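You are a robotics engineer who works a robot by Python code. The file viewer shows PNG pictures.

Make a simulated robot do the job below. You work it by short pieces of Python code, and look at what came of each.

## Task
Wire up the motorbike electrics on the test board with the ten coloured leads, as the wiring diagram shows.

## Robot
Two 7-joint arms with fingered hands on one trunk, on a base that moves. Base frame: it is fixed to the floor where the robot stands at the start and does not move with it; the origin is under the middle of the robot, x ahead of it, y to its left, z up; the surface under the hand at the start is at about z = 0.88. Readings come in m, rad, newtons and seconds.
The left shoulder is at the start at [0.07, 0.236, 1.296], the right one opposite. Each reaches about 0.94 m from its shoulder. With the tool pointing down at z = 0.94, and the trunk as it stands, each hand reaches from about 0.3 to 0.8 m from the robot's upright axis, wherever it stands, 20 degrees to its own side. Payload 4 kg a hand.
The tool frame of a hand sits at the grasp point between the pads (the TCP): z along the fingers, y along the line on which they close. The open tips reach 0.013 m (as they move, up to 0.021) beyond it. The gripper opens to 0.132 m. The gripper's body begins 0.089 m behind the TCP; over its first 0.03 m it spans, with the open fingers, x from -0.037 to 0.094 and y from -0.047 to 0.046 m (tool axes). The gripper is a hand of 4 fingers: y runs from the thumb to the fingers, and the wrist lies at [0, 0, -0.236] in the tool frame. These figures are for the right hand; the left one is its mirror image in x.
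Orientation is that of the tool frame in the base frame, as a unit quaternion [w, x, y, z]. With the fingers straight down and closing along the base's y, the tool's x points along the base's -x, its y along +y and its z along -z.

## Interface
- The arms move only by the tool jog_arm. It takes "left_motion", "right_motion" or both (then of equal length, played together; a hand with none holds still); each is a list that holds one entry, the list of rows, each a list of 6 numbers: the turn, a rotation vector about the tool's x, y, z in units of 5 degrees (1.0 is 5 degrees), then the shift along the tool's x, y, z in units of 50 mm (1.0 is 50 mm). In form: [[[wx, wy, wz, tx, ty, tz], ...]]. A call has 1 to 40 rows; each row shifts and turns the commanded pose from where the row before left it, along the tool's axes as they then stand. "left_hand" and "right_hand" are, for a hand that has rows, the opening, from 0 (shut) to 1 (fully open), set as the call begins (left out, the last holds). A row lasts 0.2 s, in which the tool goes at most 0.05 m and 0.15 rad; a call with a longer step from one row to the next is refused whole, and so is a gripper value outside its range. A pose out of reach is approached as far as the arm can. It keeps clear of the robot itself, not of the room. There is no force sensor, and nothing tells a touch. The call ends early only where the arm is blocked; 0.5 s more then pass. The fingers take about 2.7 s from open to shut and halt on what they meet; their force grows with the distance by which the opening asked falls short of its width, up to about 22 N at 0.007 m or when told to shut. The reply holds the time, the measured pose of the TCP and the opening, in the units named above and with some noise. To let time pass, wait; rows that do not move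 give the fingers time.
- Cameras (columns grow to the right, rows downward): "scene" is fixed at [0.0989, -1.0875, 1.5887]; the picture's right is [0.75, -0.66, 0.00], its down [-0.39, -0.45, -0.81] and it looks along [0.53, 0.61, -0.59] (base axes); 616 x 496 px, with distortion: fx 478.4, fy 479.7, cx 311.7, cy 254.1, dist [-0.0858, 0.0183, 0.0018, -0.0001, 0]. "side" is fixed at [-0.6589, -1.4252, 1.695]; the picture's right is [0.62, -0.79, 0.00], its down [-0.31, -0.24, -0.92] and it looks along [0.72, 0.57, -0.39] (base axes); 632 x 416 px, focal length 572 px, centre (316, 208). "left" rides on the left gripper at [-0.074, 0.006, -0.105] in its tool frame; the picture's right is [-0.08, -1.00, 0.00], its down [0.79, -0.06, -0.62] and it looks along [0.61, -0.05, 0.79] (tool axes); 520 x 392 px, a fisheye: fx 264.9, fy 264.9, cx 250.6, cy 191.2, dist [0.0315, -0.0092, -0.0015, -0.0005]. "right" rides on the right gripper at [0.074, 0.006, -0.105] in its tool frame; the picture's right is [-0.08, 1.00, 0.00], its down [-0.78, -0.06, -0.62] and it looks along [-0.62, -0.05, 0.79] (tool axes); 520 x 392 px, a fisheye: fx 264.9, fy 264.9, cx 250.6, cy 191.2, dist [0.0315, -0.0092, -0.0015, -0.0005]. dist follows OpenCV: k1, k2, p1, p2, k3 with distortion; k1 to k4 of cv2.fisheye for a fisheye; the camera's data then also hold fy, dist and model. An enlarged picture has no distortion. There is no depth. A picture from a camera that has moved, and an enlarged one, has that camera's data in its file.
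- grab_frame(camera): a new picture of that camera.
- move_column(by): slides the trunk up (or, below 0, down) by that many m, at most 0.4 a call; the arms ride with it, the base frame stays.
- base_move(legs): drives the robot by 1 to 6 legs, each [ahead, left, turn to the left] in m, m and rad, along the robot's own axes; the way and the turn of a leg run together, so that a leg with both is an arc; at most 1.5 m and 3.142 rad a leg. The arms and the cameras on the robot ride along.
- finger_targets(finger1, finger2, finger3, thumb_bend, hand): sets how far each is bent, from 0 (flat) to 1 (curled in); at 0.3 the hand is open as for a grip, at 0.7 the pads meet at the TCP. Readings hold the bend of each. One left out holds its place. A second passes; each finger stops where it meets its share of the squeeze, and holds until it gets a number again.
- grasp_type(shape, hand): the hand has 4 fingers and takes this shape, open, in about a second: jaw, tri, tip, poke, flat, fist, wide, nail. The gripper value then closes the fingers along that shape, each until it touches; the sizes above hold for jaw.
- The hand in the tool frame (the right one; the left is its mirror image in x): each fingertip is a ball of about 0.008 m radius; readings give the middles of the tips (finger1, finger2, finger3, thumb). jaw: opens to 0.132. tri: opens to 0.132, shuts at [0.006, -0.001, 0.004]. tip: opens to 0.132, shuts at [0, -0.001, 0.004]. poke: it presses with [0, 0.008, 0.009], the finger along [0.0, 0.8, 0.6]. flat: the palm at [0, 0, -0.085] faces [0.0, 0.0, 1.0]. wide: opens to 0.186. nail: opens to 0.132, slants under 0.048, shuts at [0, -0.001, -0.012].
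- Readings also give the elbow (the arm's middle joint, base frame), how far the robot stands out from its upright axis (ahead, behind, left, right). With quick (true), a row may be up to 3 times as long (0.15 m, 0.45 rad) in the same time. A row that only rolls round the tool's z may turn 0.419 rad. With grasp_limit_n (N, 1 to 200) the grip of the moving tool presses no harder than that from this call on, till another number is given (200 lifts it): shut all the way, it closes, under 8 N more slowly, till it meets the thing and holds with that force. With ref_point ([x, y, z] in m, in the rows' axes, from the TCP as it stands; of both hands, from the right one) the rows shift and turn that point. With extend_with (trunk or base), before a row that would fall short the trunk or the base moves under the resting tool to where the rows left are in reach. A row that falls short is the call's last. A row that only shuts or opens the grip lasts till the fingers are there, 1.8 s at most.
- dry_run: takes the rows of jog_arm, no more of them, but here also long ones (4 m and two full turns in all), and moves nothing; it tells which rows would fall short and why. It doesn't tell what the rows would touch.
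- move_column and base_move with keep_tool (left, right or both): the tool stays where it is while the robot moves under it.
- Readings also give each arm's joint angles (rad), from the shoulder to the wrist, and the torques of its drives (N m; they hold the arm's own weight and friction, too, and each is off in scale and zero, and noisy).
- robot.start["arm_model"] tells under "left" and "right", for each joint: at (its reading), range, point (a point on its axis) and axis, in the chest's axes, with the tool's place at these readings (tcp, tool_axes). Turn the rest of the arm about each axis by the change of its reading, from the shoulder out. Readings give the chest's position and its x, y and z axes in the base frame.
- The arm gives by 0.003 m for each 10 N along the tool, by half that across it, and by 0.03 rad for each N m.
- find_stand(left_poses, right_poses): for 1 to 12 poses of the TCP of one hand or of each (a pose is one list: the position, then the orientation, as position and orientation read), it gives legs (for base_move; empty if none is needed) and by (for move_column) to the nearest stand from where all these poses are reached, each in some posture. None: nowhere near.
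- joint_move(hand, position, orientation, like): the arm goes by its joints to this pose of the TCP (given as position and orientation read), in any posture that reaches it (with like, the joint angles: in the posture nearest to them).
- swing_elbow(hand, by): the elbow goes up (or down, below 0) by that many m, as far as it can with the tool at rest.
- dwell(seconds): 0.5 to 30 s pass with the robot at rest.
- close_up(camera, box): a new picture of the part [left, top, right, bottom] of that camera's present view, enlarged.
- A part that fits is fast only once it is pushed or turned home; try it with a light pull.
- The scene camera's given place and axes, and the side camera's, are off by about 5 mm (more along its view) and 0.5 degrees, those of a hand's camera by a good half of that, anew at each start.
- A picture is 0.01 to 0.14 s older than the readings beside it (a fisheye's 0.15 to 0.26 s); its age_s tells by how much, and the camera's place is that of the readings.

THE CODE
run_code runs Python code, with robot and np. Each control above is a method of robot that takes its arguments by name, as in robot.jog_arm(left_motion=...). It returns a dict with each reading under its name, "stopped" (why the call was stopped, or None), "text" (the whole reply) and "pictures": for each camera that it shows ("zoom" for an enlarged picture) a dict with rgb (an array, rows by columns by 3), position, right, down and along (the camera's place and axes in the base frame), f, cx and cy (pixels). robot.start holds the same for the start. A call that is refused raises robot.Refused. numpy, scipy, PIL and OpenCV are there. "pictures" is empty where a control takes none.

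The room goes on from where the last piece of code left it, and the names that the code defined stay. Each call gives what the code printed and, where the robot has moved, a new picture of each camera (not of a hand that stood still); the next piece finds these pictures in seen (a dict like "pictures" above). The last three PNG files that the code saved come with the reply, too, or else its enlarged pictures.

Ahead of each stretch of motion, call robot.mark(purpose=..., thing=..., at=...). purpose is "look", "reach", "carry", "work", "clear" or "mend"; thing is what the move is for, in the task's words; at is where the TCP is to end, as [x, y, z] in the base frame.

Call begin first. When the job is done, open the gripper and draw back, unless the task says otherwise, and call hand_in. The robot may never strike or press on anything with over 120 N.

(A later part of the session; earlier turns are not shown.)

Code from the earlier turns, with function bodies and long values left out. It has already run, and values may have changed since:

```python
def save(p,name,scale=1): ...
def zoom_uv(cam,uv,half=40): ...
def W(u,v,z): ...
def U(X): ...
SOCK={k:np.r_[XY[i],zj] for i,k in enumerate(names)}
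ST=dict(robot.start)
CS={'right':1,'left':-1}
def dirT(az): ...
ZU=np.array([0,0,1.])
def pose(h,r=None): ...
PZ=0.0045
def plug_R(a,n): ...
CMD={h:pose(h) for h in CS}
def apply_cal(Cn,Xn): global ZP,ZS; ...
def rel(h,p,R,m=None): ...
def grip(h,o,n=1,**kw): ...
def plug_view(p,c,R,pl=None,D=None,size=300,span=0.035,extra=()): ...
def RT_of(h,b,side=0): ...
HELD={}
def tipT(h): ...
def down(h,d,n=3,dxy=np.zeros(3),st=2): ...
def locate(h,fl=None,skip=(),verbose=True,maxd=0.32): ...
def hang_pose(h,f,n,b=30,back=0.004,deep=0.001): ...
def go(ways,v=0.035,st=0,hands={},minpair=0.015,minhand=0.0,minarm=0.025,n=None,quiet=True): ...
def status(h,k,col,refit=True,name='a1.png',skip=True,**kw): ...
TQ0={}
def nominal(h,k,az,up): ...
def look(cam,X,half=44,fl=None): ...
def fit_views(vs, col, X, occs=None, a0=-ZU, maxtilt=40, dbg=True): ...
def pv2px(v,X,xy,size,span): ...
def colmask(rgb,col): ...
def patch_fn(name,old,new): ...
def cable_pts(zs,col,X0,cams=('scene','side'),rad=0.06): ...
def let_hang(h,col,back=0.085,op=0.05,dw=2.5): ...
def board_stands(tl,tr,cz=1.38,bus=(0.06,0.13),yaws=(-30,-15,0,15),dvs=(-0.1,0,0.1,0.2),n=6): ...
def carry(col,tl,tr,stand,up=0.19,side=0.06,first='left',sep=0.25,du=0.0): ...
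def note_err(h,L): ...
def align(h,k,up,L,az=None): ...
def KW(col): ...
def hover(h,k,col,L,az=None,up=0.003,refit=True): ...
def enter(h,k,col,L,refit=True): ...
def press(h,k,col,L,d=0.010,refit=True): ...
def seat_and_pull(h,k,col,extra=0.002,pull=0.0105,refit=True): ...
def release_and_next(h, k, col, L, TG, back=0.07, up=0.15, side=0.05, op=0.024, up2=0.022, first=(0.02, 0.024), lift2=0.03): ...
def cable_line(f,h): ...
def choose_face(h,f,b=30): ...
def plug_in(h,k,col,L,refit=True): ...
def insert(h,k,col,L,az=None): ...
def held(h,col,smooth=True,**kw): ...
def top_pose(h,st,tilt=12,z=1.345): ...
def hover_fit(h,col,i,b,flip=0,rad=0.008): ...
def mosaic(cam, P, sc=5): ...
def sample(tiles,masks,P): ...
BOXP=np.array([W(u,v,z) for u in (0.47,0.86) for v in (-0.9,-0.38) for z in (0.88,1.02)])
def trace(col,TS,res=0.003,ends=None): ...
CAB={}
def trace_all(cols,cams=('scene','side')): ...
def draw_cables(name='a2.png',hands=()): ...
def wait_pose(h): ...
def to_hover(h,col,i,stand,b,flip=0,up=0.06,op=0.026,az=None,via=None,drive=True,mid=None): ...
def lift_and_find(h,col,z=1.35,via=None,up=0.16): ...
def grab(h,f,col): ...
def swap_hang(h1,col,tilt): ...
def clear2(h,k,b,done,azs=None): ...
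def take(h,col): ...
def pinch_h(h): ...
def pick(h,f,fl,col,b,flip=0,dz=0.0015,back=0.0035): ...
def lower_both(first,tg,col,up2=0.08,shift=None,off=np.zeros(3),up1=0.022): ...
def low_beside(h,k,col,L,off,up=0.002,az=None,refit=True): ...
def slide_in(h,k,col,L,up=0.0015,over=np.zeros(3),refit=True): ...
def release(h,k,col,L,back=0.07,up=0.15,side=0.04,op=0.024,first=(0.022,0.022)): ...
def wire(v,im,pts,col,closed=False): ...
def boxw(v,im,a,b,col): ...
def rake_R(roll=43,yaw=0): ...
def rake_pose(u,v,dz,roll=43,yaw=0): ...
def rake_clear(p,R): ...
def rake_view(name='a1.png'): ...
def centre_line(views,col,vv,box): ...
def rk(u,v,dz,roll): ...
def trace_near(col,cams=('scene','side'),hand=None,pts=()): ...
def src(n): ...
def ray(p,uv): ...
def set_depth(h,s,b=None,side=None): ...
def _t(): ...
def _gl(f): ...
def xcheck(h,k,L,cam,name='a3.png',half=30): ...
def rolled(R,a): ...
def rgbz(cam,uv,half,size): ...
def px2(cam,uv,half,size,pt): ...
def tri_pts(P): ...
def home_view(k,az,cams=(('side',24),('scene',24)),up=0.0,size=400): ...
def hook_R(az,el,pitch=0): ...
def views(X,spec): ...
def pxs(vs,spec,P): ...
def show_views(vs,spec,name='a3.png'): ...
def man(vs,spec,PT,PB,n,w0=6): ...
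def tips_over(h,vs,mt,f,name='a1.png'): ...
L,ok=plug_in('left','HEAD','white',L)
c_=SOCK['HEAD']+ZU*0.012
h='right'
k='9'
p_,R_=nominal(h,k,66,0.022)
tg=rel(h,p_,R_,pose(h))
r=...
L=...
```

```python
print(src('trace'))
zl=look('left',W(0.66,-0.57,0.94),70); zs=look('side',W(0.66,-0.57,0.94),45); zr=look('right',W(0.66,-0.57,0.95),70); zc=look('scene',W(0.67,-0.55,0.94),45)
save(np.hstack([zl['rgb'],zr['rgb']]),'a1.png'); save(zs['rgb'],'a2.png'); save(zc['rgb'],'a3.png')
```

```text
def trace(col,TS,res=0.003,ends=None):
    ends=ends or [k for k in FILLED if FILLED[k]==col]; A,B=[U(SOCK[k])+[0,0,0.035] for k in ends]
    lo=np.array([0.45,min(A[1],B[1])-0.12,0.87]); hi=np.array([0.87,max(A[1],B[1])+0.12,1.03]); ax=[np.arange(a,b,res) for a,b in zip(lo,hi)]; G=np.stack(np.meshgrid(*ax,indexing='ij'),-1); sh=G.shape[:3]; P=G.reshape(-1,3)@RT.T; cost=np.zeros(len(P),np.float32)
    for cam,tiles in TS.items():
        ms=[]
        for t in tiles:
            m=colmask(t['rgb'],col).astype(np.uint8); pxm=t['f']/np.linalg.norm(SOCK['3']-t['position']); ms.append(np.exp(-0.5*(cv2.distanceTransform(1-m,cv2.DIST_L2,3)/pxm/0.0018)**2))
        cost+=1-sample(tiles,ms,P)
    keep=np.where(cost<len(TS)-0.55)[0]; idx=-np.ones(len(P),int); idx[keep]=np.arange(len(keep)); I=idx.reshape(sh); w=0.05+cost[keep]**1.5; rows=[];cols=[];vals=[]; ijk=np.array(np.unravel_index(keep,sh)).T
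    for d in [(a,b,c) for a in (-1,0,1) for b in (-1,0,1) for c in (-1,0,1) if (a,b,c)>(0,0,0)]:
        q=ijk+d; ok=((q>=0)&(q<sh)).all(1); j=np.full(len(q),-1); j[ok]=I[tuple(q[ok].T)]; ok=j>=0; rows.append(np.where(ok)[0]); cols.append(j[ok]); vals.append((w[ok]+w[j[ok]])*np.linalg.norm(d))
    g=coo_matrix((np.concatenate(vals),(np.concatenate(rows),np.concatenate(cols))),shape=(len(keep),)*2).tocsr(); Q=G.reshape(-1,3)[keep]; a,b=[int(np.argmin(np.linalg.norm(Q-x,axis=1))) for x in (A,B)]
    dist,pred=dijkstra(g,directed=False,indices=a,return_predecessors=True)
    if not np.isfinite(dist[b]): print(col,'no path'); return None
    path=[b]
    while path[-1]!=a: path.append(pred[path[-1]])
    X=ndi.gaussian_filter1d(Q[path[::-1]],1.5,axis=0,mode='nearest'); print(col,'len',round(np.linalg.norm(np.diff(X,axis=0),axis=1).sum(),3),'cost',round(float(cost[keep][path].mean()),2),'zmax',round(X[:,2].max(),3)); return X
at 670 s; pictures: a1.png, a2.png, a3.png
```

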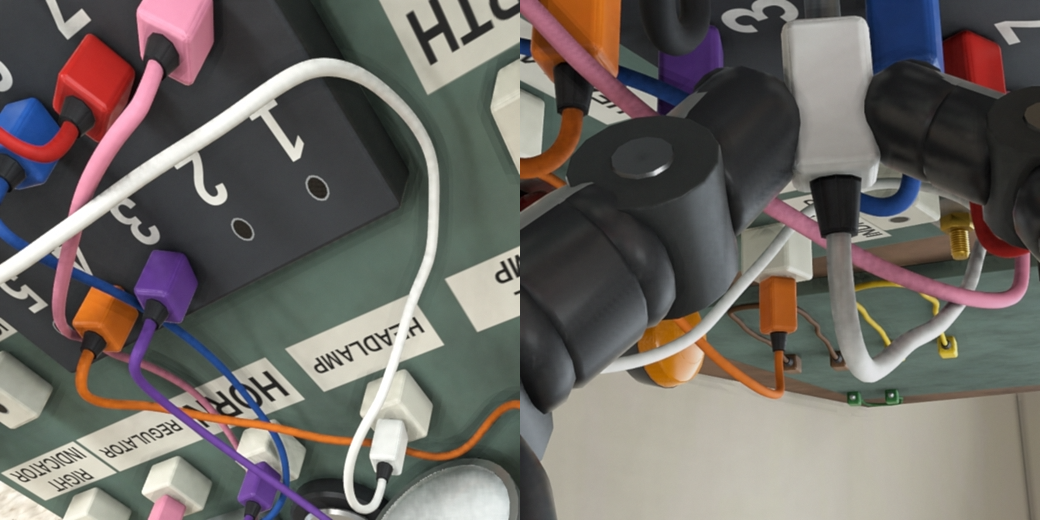

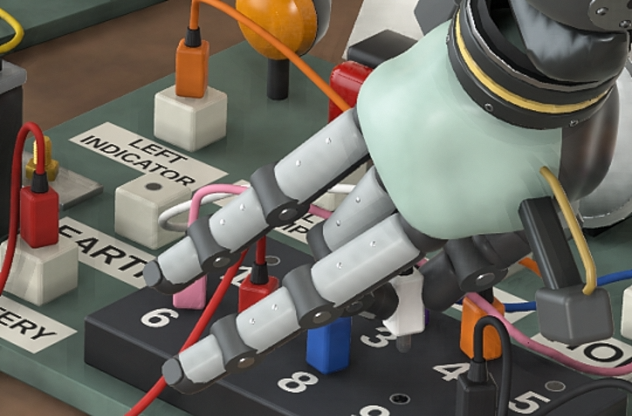

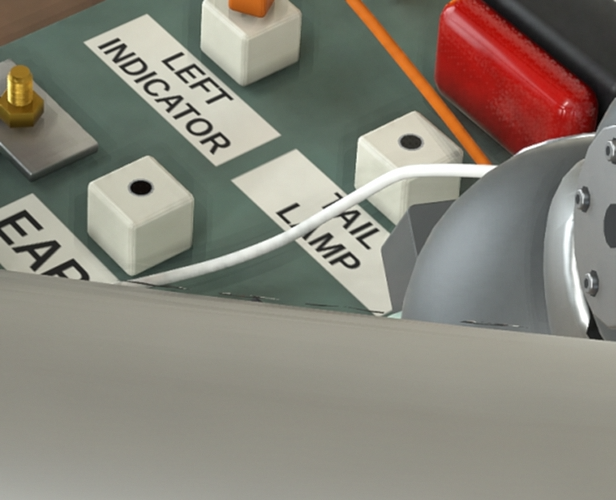

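```python
HELD[h]['ds']=[0.0173,0.0175,0.0177,0.0176,0.0178]
L=hover('right','9','white',L)
print(np.round(np.array(HELD['right']['ds'])*1000,1))
save(zoom_uv('right',(256,150),70),'a2.png')
xcheck(h,k,L,'side',half=20)
```

```text
held right b 37.0 side 1.9 pinch [-9.8  0.3 17.3] tip [ 4.7  0.4 39.5] dd 18.1 q [2.3, 1.6, 2.4] 0.6 1.6
  9: up0 4.2 fwd 9.4 lat 0.7 up -1.3 tilt f-4.2 l2.3 holes 2 F 0.0
  errs [[-0.8, 2.4, 0.1], [-0.7, 2.3, 1.1]]
[17.3 17.5 17.7 17.6 17.8 33.8]
 xcheck hole off [-0.  -0.1  0. ] 0.89
 mm/px 0.0466 picture right is [ 0.71 -0.7   0.  ]
at 671 s; pictures: scene, right, side, a1.png, a2.png, a3.png
```

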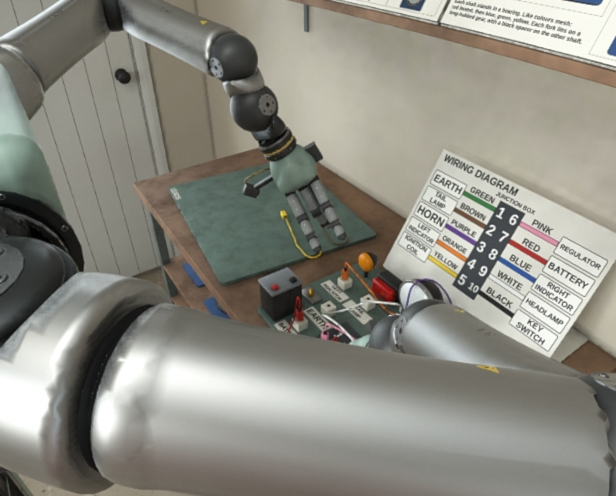

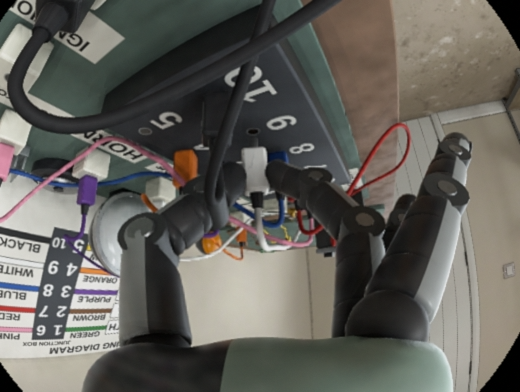

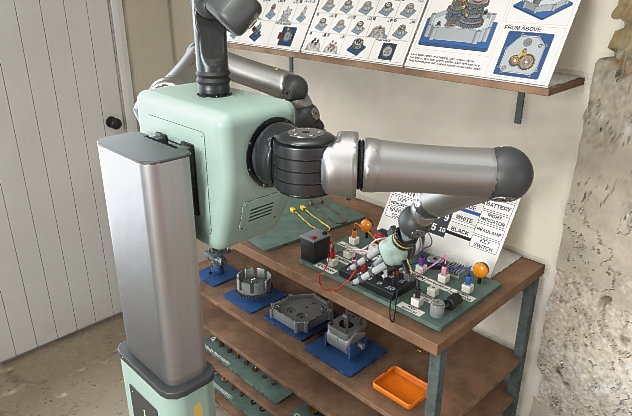

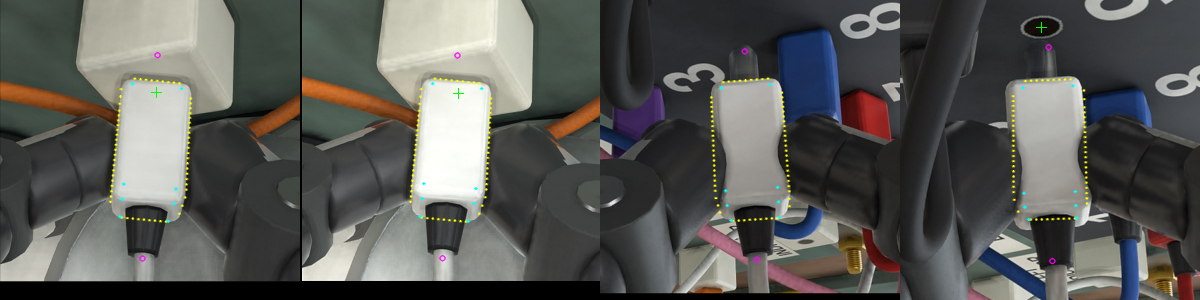

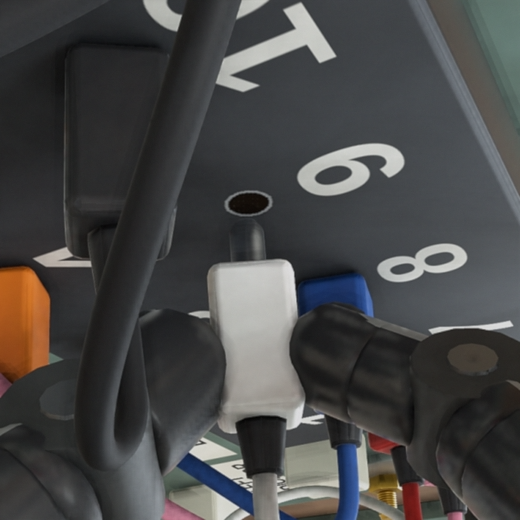

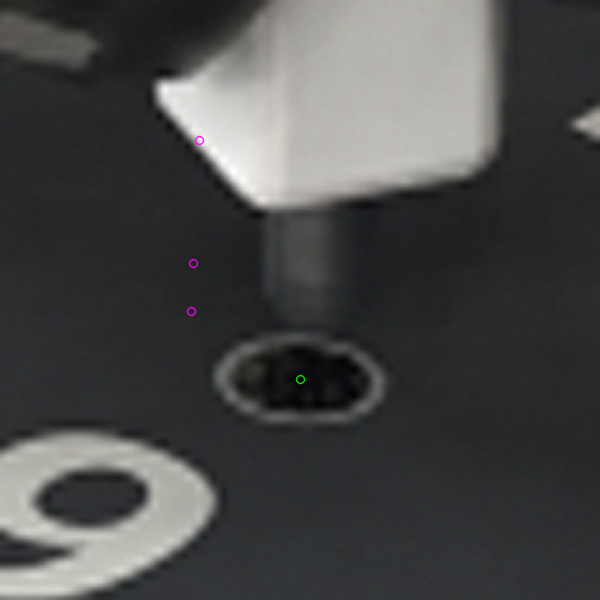

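```python
RT_=RT_of(h,33,-0.5); HELD[h].update(b=33.0,side=-0.5,R=RT_,c=np.array([0.0124,-0.0006,0.0246])-RT_[:,0]*0.021,ds=[0.0171]*6)
L=status(h,k,'white',skip=False,refit=False); xcheck(h,k,L,'side',half=20)
```

```text
9: up0 3.8 fwd -0.0 lat -0.2 up 3.8 tilt f-0.2 l-0.1 holes 2 F 0.0
 xcheck hole off [-0.  -0.1  0. ] 0.89
 mm/px 0.0466 picture right is [ 0.71 -0.7   0.  ]
at 671 s; pictures: a1.png, a3.png
```

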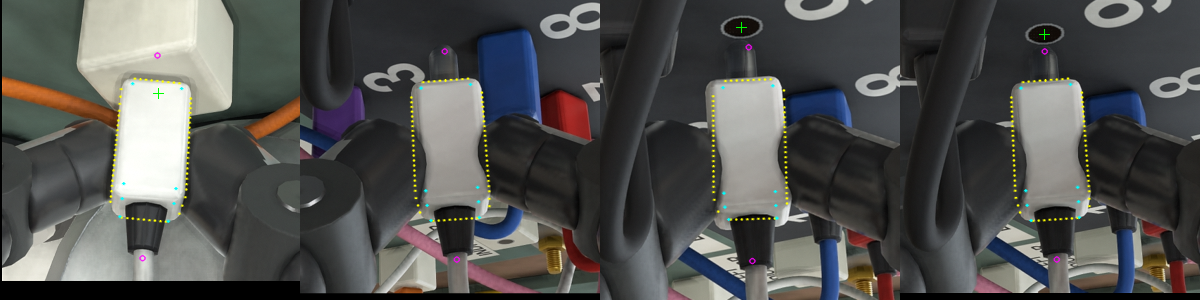

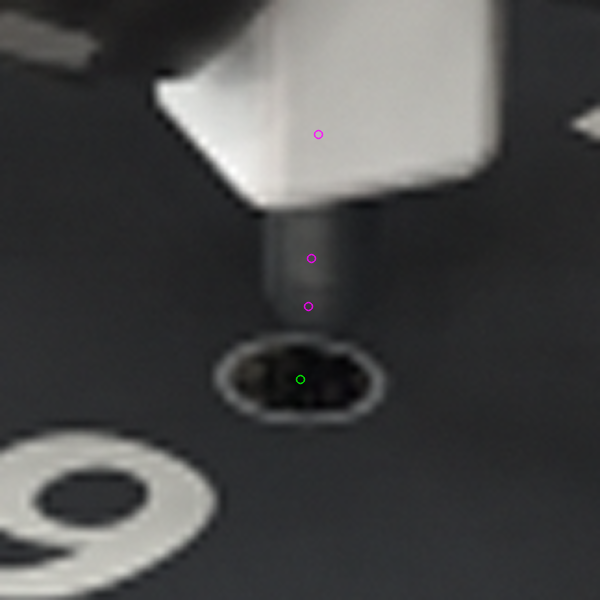

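```python
L=enter(h,k,'white',L,refit=False)
if L['up0']<-1.5 and abs(L['lat'])<1.3:
    L=press(h,k,'white',L,d=0.0105+max(0,L['up0']+3.0)/1000,refit=False)
save(zoom_uv('right',(256,150),70),'a2.png')
c_=SOCK['9']+ZU*0.012; save(plug_view(look('side',c_,20),c_,plug_R(-ZU,-dirT(66)),size=500,span=0.03),'a3.png')
```

```text
9: up0 -2.6 fwd -0.9 lat -1.3 up -2.1 tilt f0.5 l-0.2 holes 0 F 4.9
  9: up0 -10.3 fwd -0.1 lat -0.2 up -10.2 tilt f0.6 l0.0 holes 1 F 12.0
at 674 s; pictures: scene, right, side, a1.png, a2.png, a3.png
```

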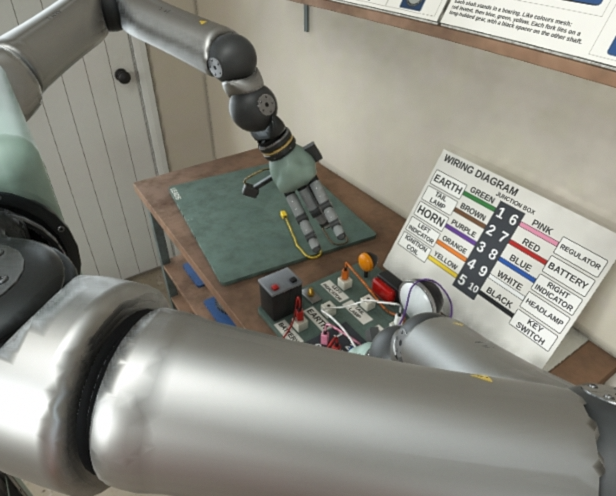

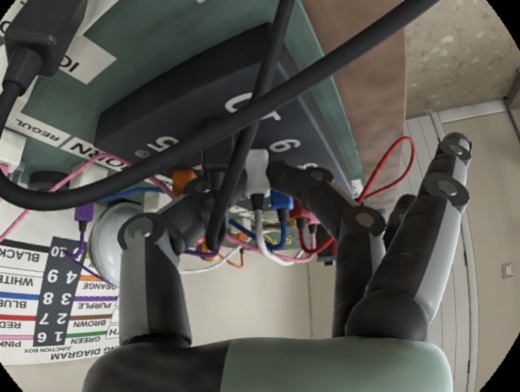

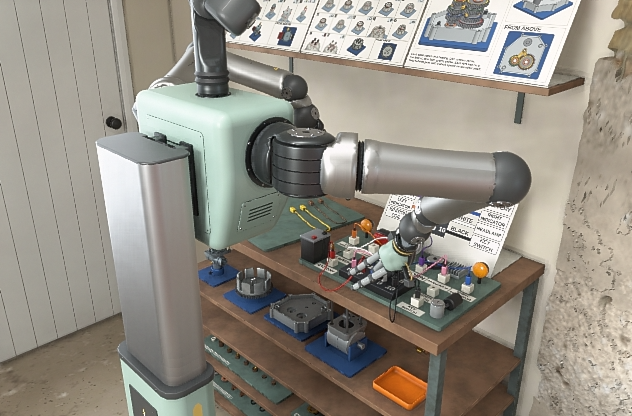

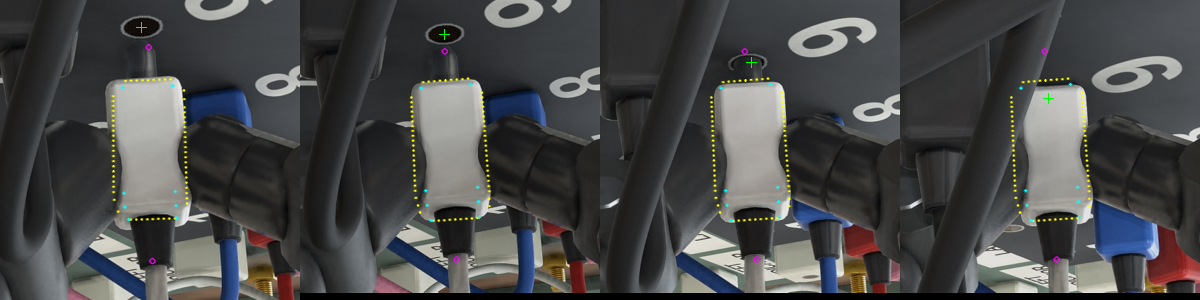

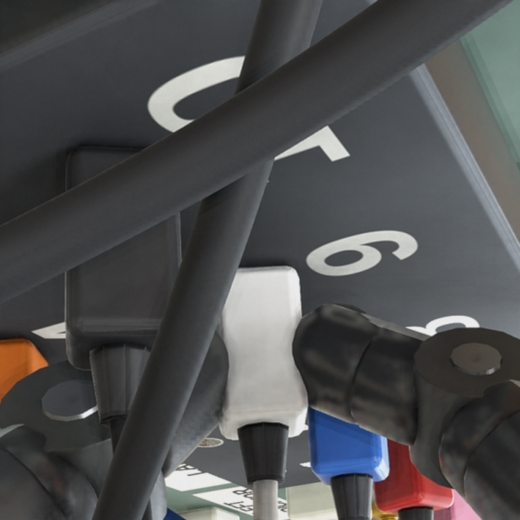

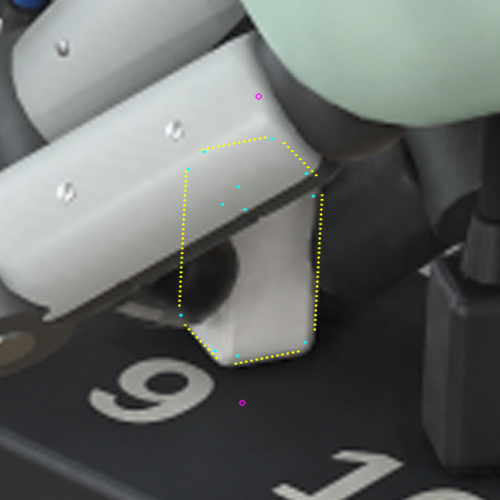

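```python
L=seat_and_pull(h,k,'white',extra=0.002,pull=0.0105,refit=False)
save(np.hstack([plug_view(look('side',c_,20),c_,plug_R(-ZU,-dirT(66)),size=500,span=0.03),rgbz('right',(256,160),60,(500,500))]),'a3.png')
```

```text
pressed 14.7
  9: up0 -9.7 fwd -1.4 lat 0.0 up -8.9 tilt f0.0 l0.1 holes 1 F -1.5
at 675 s; pictures: scene, side, a1.png, a3.png
```

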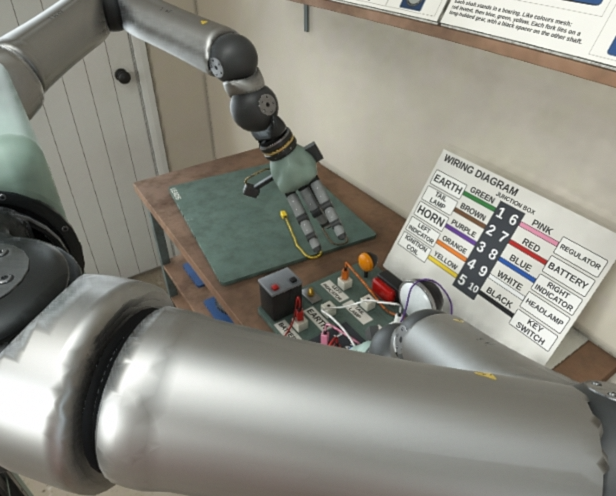

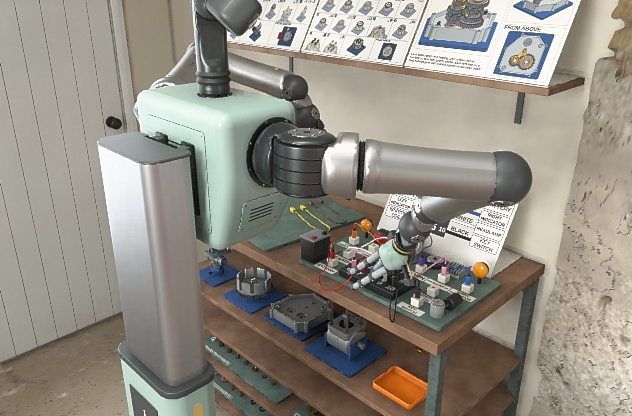

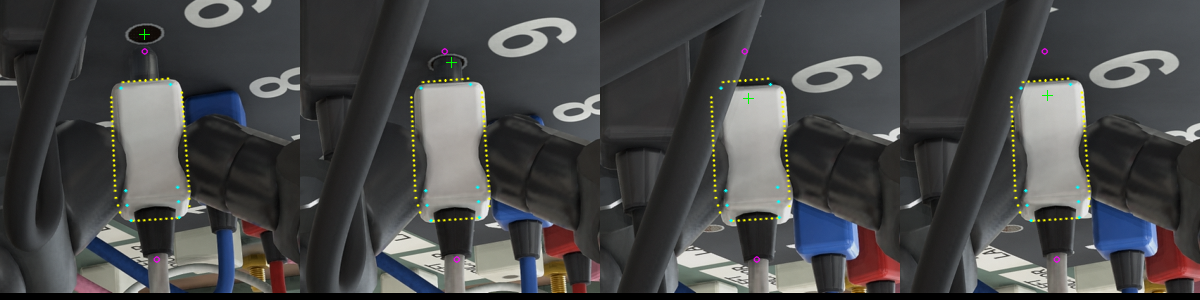

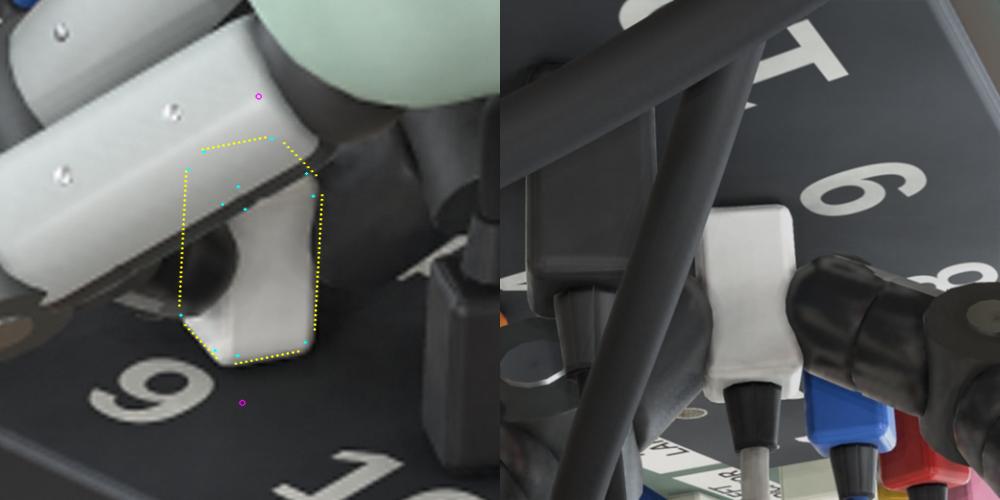

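```python
r=release('right','9','white',L,back=0.09,up=0.19,side=0.11,first=(0.018,0.04))
print({h_:np.round(U(CMD[h_][0]),3) for h_ in CS})
AZP={'9':66,'HEAD':-28}
def home_row(ks,cams=(('side',22),('scene',22))): return np.vstack([np.hstack([plug_view(look(cam,SOCK[k_]+ZU*0.012,hf),SOCK[k_]+ZU*0.012,plug_R(-ZU,-dirT(AZP.get(k_,0))),size=360,span=0.03) for k_ in ks]) for cam,hf in cams])
save(home_row(['9','HEAD','3','HORN','4']),'a1.png'); save(look('scene',W(0.68,-0.62,0.94),110)['rgb'],'a2.png')
```

```text
grip right t 676.9 open 0.0237 [0.02, 0.63, 0.05, 0.63] [0.0004, 0.0195, 0.0053] [-0.0001, -0.0207, 0.0037]
{'right': array([ 0.56 , -0.866,  1.126]), 'left': array([ 0.667, -0.456,  1.115])}
at 681 s; pictures: scene, right, side, a1.png, a2.png
```

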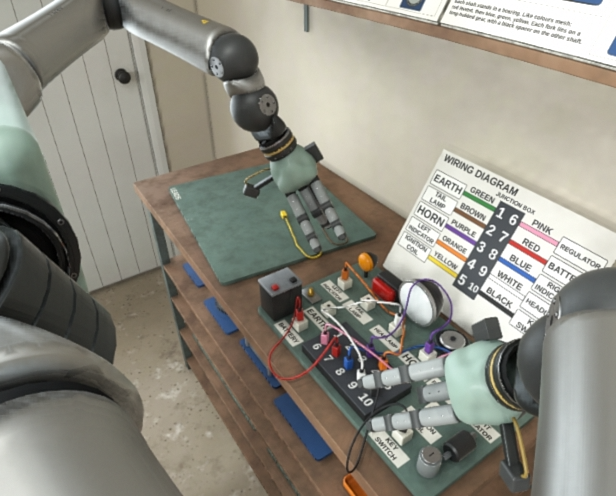

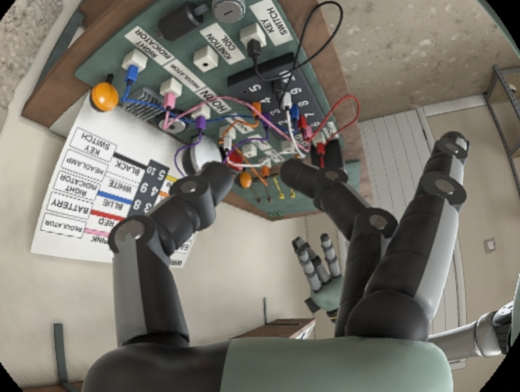

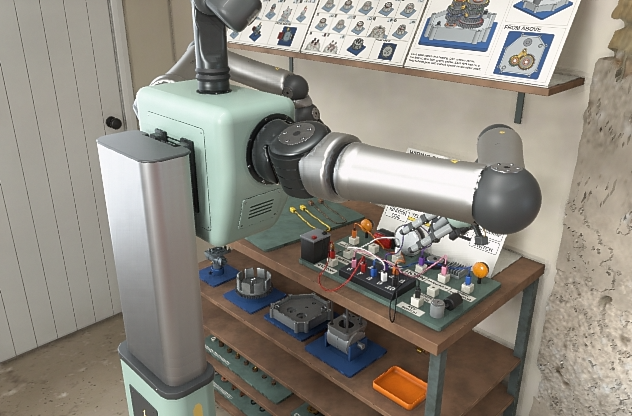

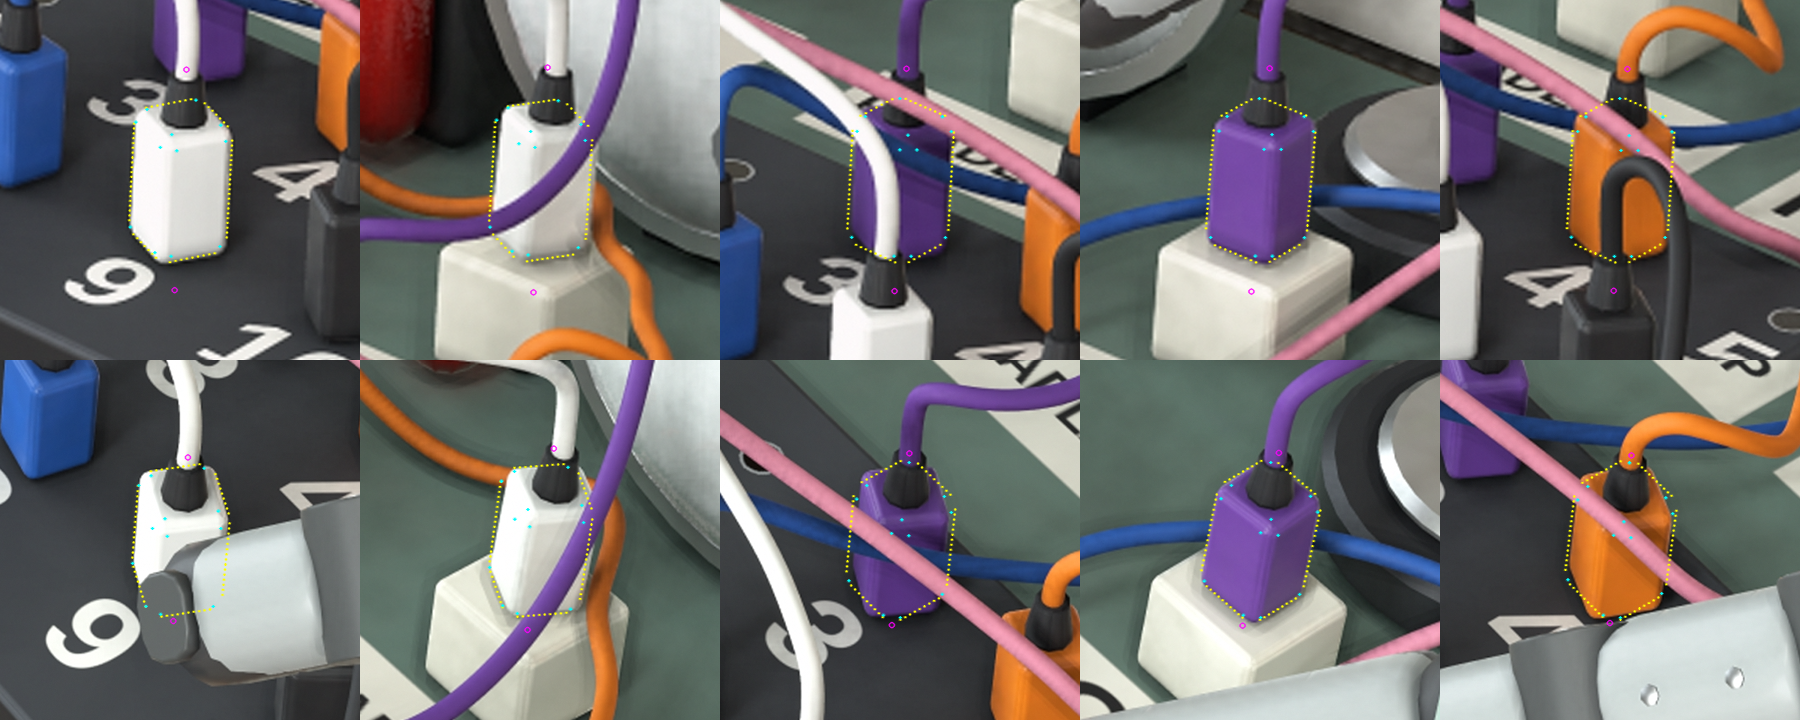

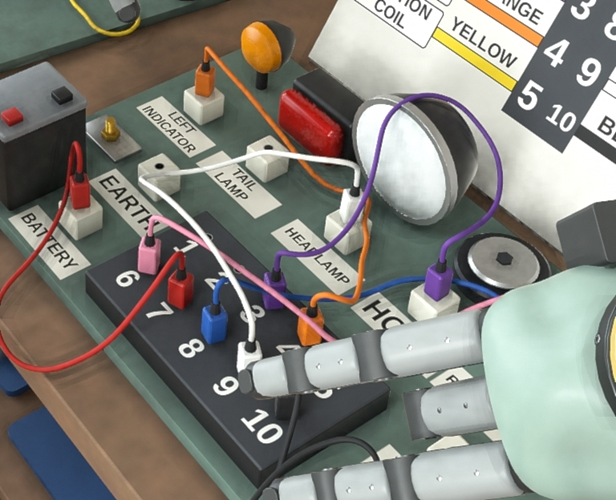

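```python
def blk_view(k_,cam,hf,size=600,span=0.032,bw=0.011):
    c_=SOCK[k_]+ZU*0.012; z=look(cam,c_,hf)
    ex=[(SOCK[k_]+W(a*bw,b*bw,0),(0,255,0)) for a in (-1,1) for b in (-1,1)]+[(SOCK[k_]+ZU*0.032,(255,0,0))]
    return plug_view(z,c_,plug_R(-ZU,-dirT(AZP.get(k_,0))),size=size,span=span,extra=ex)
save(np.hstack([blk_view(k_,'side',16) for k_ in ('HEAD','HORN','LEFT')]),'a1.png')
save(np.hstack([blk_view(k_,'scene',22) for k_ in ('HEAD','HORN','LEFT')]),'a2.png')
save(np.hstack([blk_view('HEAD',c_,30) for c_ in ('left','right')]),'a3.png')
```

```text
at 681 s; pictures: a1.png, a2.png, a3.png
```

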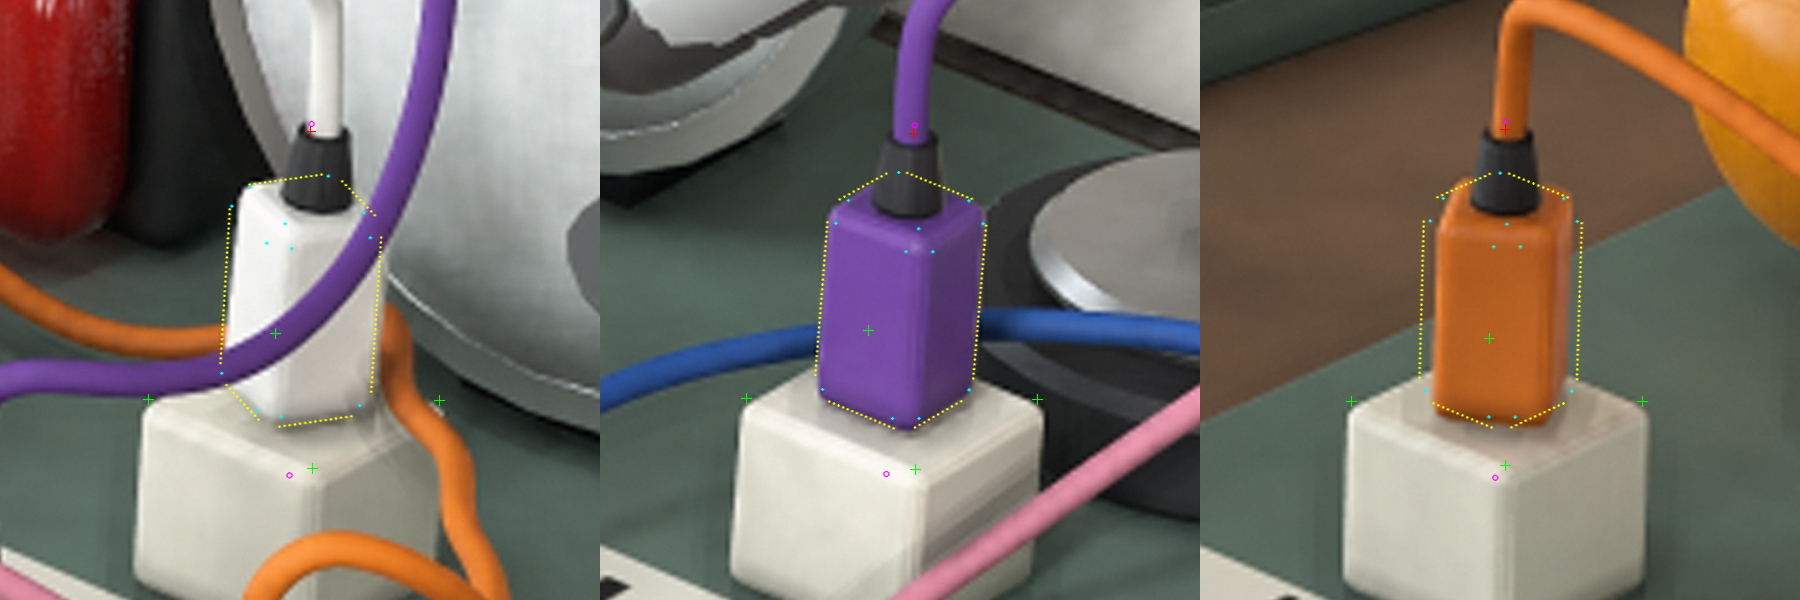

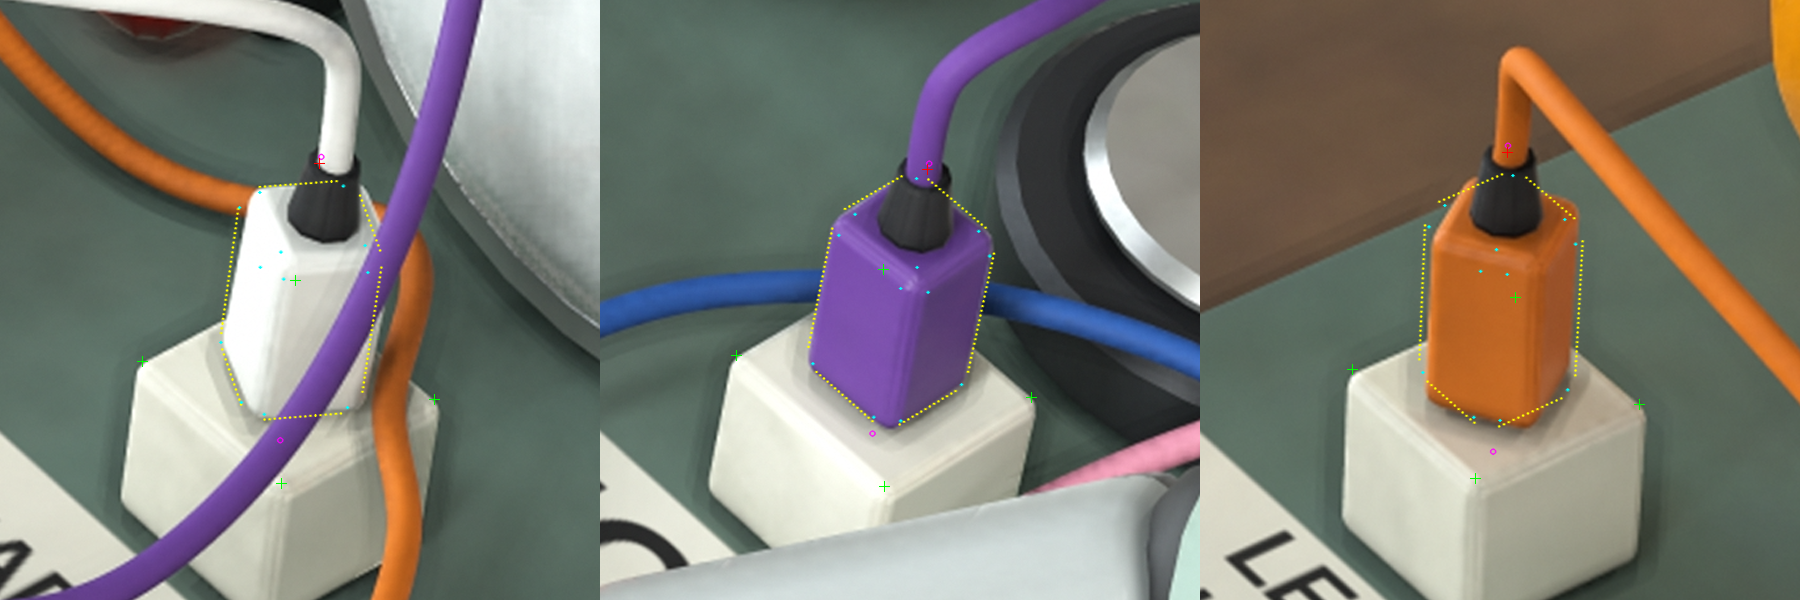

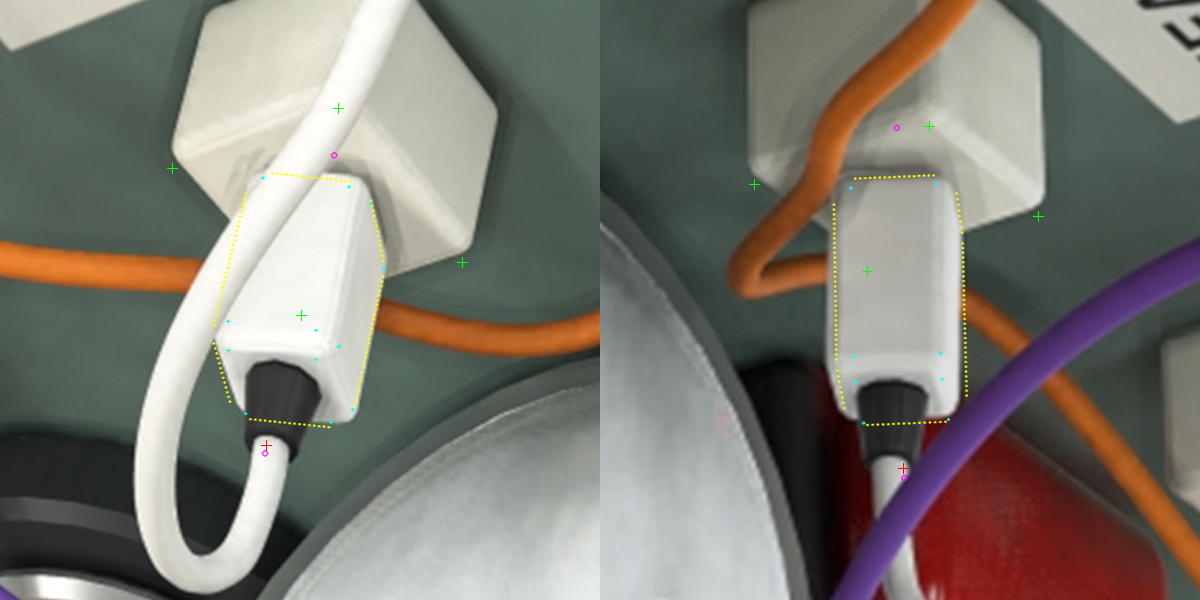

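```python
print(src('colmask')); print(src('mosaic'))
TS={c_:mosaic(c_,BOXP) for c_ in ('scene','side')}
TS['left']=[look('left',W(*q_),70) for q_ in ((0.66,-0.62,0.95),(0.74,-0.62,0.97),(0.80,-0.64,0.98),(0.68,-0.53,0.94),(0.74,-0.48,0.94))]
for col in ('purple','orange'):
    X=trace(col,TS,res=0.0025)
    if X is not None: CAB[col]=X
Xp=CAB['purple']; print(np.round(np.c_[(Xp[:,:2]-U(SOCK['HEAD'])[:2])*1000,(Xp[:,2]-ZS)*1000][::3],0).tolist())
save(np.hstack([TS['left'][0]['rgb'],TS['left'][3]['rgb']]),'a1.png'); save(look('side',W(0.67,-0.57,0.95),45)['rgb'],'a2.png'); save(look('scene',W(0.67,-0.57,0.95),60)['rgb'],'a3.png')
```

```text
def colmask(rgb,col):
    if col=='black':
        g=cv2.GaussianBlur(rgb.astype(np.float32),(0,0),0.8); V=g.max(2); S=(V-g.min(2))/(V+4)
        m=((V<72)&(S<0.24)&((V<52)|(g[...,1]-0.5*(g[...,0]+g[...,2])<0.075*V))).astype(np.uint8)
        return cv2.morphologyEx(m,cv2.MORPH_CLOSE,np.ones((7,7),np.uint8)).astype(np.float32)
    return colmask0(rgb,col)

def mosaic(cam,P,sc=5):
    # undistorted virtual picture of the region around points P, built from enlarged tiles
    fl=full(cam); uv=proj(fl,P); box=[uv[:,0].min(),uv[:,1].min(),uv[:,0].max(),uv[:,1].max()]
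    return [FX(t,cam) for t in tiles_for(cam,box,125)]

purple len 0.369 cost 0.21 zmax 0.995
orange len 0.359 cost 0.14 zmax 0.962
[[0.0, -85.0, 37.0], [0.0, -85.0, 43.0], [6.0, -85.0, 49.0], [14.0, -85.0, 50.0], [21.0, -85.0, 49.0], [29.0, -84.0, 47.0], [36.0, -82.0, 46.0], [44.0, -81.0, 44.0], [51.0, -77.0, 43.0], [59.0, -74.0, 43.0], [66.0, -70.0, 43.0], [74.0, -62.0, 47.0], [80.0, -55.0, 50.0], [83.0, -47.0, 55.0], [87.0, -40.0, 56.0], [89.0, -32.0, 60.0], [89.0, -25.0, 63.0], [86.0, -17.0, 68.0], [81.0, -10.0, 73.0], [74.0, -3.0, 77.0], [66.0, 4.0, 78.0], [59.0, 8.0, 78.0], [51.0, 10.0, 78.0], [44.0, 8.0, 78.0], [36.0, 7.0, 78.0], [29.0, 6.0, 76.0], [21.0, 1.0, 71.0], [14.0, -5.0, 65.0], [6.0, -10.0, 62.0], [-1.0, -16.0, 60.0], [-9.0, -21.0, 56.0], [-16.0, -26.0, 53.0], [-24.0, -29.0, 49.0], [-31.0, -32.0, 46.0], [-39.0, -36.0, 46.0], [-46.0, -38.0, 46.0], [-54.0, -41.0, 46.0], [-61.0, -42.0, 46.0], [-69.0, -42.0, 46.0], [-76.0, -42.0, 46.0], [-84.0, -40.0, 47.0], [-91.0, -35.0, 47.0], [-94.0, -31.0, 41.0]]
at 681 s; pictures: a1.png, a2.png, a3.png
```

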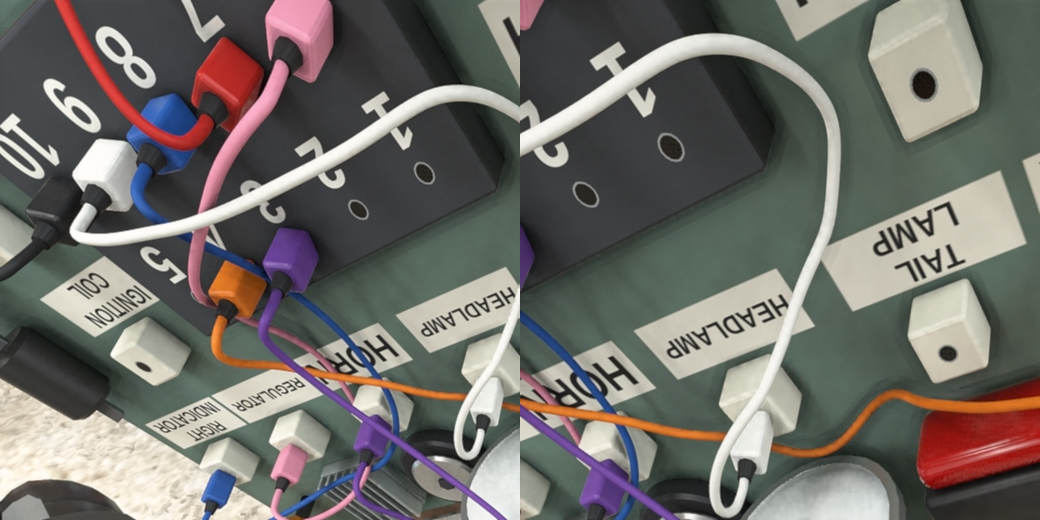

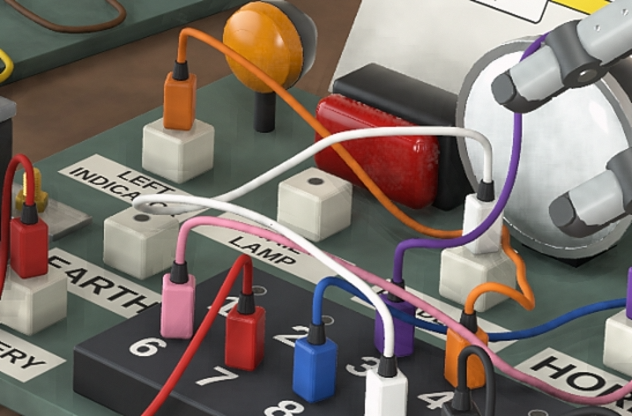

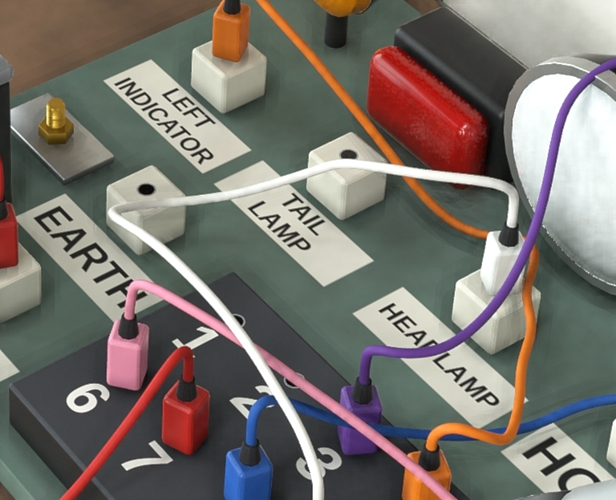

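```python
h='left'; k='HEAD'; hz=dirT(-28)
fH=dict(c=SOCK[k]+ZU*0.0123+W(0.0005,0,0),R=plug_R(-ZU,-hz)); pg,Rg=hang_pose(h,fH,-hz,b=30,deep=0.0015,back=0.0035); e_=W(-0.0012,0.0018,0.0005)
robot.mark(purpose='mend',thing='white plug in socket HEADLAMP, press it fully home',at=[float(x) for x in pg])
r=go({h:[(pg-e_-hz*0.018+ZU*0.075+dirT(62)*0.006,Rg),(pg-e_-hz*0.006+ZU*0.04+dirT(62)*0.003,Rg),(pg-e_-hz*0.002+ZU*0.02,Rg)]},v=0.026,st=2,hands={h:0.0205/0.132},quiet=False)
if r is not None:
    L=locate(h); z=L['corr'](look(h,fH['c']+ZU*0.005,70,L['fl']))
    print('pinch rel',np.round((L['p']+L['R']@[0,-0.001,PZ]-fH['c'])@fH['R']*1000,1),'err',np.round(U(L['p']-CMD[h][0])*1000,1))
    save(plug_view(z,fH['c'],fH['R'],size=560,span=0.04),'a1.png')
```

```text
sim left jm,arm,hand,err [0.43  0.16  0.024 0.   ] [ 1.23  0.29 -1.55  1.43 -0.94 -0.58  0.4 ]
 sim rows 15 pair 0.222
 ran left t 684.0 err [-0.2  1.8  0.7] 0.55 open 0.0189 q [ 1.56  0.22 -2.05  1.51 -0.7  -0.35  0.74]
 locate left ['TAIL'] max 0.0 shift [-0.3  0.5 -0.1] sd [1.  0.4 0.8]
pinch rel [-23.7   0.8   0.7] err [-1.8  1.3  0.7]
at 684 s; pictures: scene, left, side, a1.png
```

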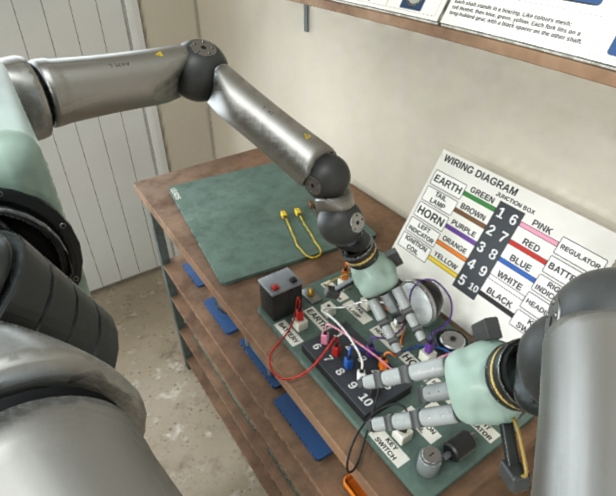

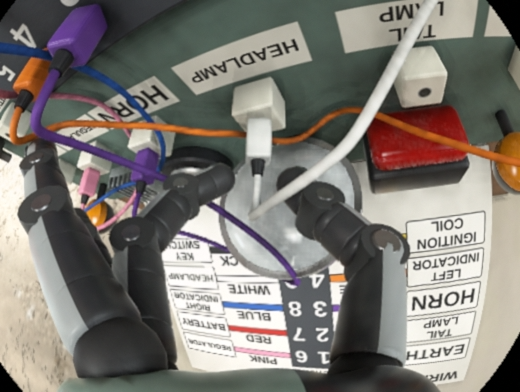

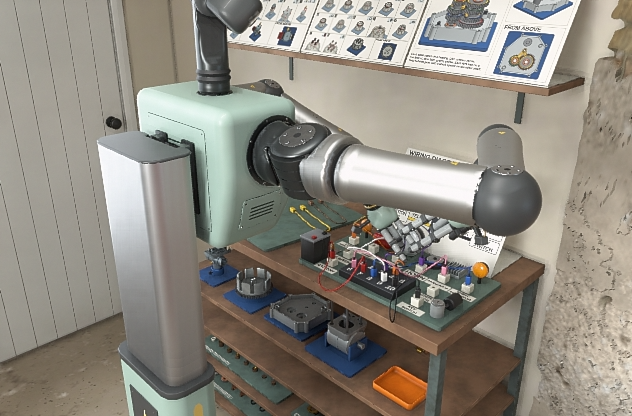

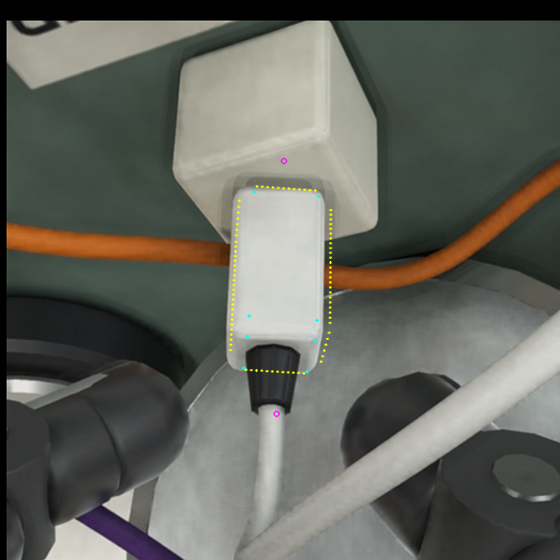

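```python
e_=L['p']-CMD[h][0]; fH['c']=fH['c']-dirT(62)*0.0004; pg,Rg=hang_pose(h,fH,-hz,b=30,deep=0.0018,back=0.0035)
r=go({h:[(pg-e_,Rg@L['R'].T@CMD[h][1])]},v=0.012,st=1,minhand=-0.004)
L=locate(h); pin=(L['p']+L['R']@[0,-0.001,PZ]-fH['c'])@fH['R']*1000; print('pinch rel',np.round(pin,1))
if -6.5<pin[0]<-1 and abs(pin[1])<2.5 and -3.6<pin[2]<1.0:
    r=grip(h,0.0); TQ0[h]=np.array(ST[h+'_joint torques'])
    a=L['R'].T@(-ZU); HELD[h]=dict(c=(fH['c']-L['p'])@L['R'],b=30.0,side=0,occ=False); HELD[h]['R']=RT_of(h,30,0); s_=tipT(h)@np.array([-0.42*CS[h],0,0.9075]); HELD[h]['ds']=[s_]*5
    L=status(h,k,'white'); down(h,0.0065,n=3); L=status(h,k,'white')
    save(blk_view('HEAD','left',50),'a2.png')
```

```text
locate left ['TAIL'] max 0.0 shift [-0.1  0.5  0.2] sd [1.1 0.4 0.7]
pinch rel [-3.5  0.2 -2.1]
 grip left t 686.5 open 0.0058 [0.05, 0.68, 0.06, 0.68] [-0.0001, 0.0105, 0.0049] [-0.0004, -0.0125, 0.0039]
 held left b 29.9 side -0.9 pinch [-3.3 -0.3 -2.4] tip [-14.2  -1.1  24.4] dd -0.4 q [4.0, 3.7, 2.5] 0.7 2.3
  HEAD: up0 -8.6 fwd 0.6 lat -0.2 up -9.0 tilt f-0.2 l1.0 holes 1 F 0.0
 held left b 30.2 side -1.3 pinch [-1.9 -0.9 -3.1] tip [-14.2  -0.6  22.7] dd -1.5 q [3.4, 3.0, 2.2] 0.7 2.2
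  HEAD: up0 -8.7 fwd 1.4 lat -0.3 up -9.6 tilt f-0.1 l1.5 holes 1 F 10.2
at 688 s; pictures: scene, left, side, a1.png, a2.png
```

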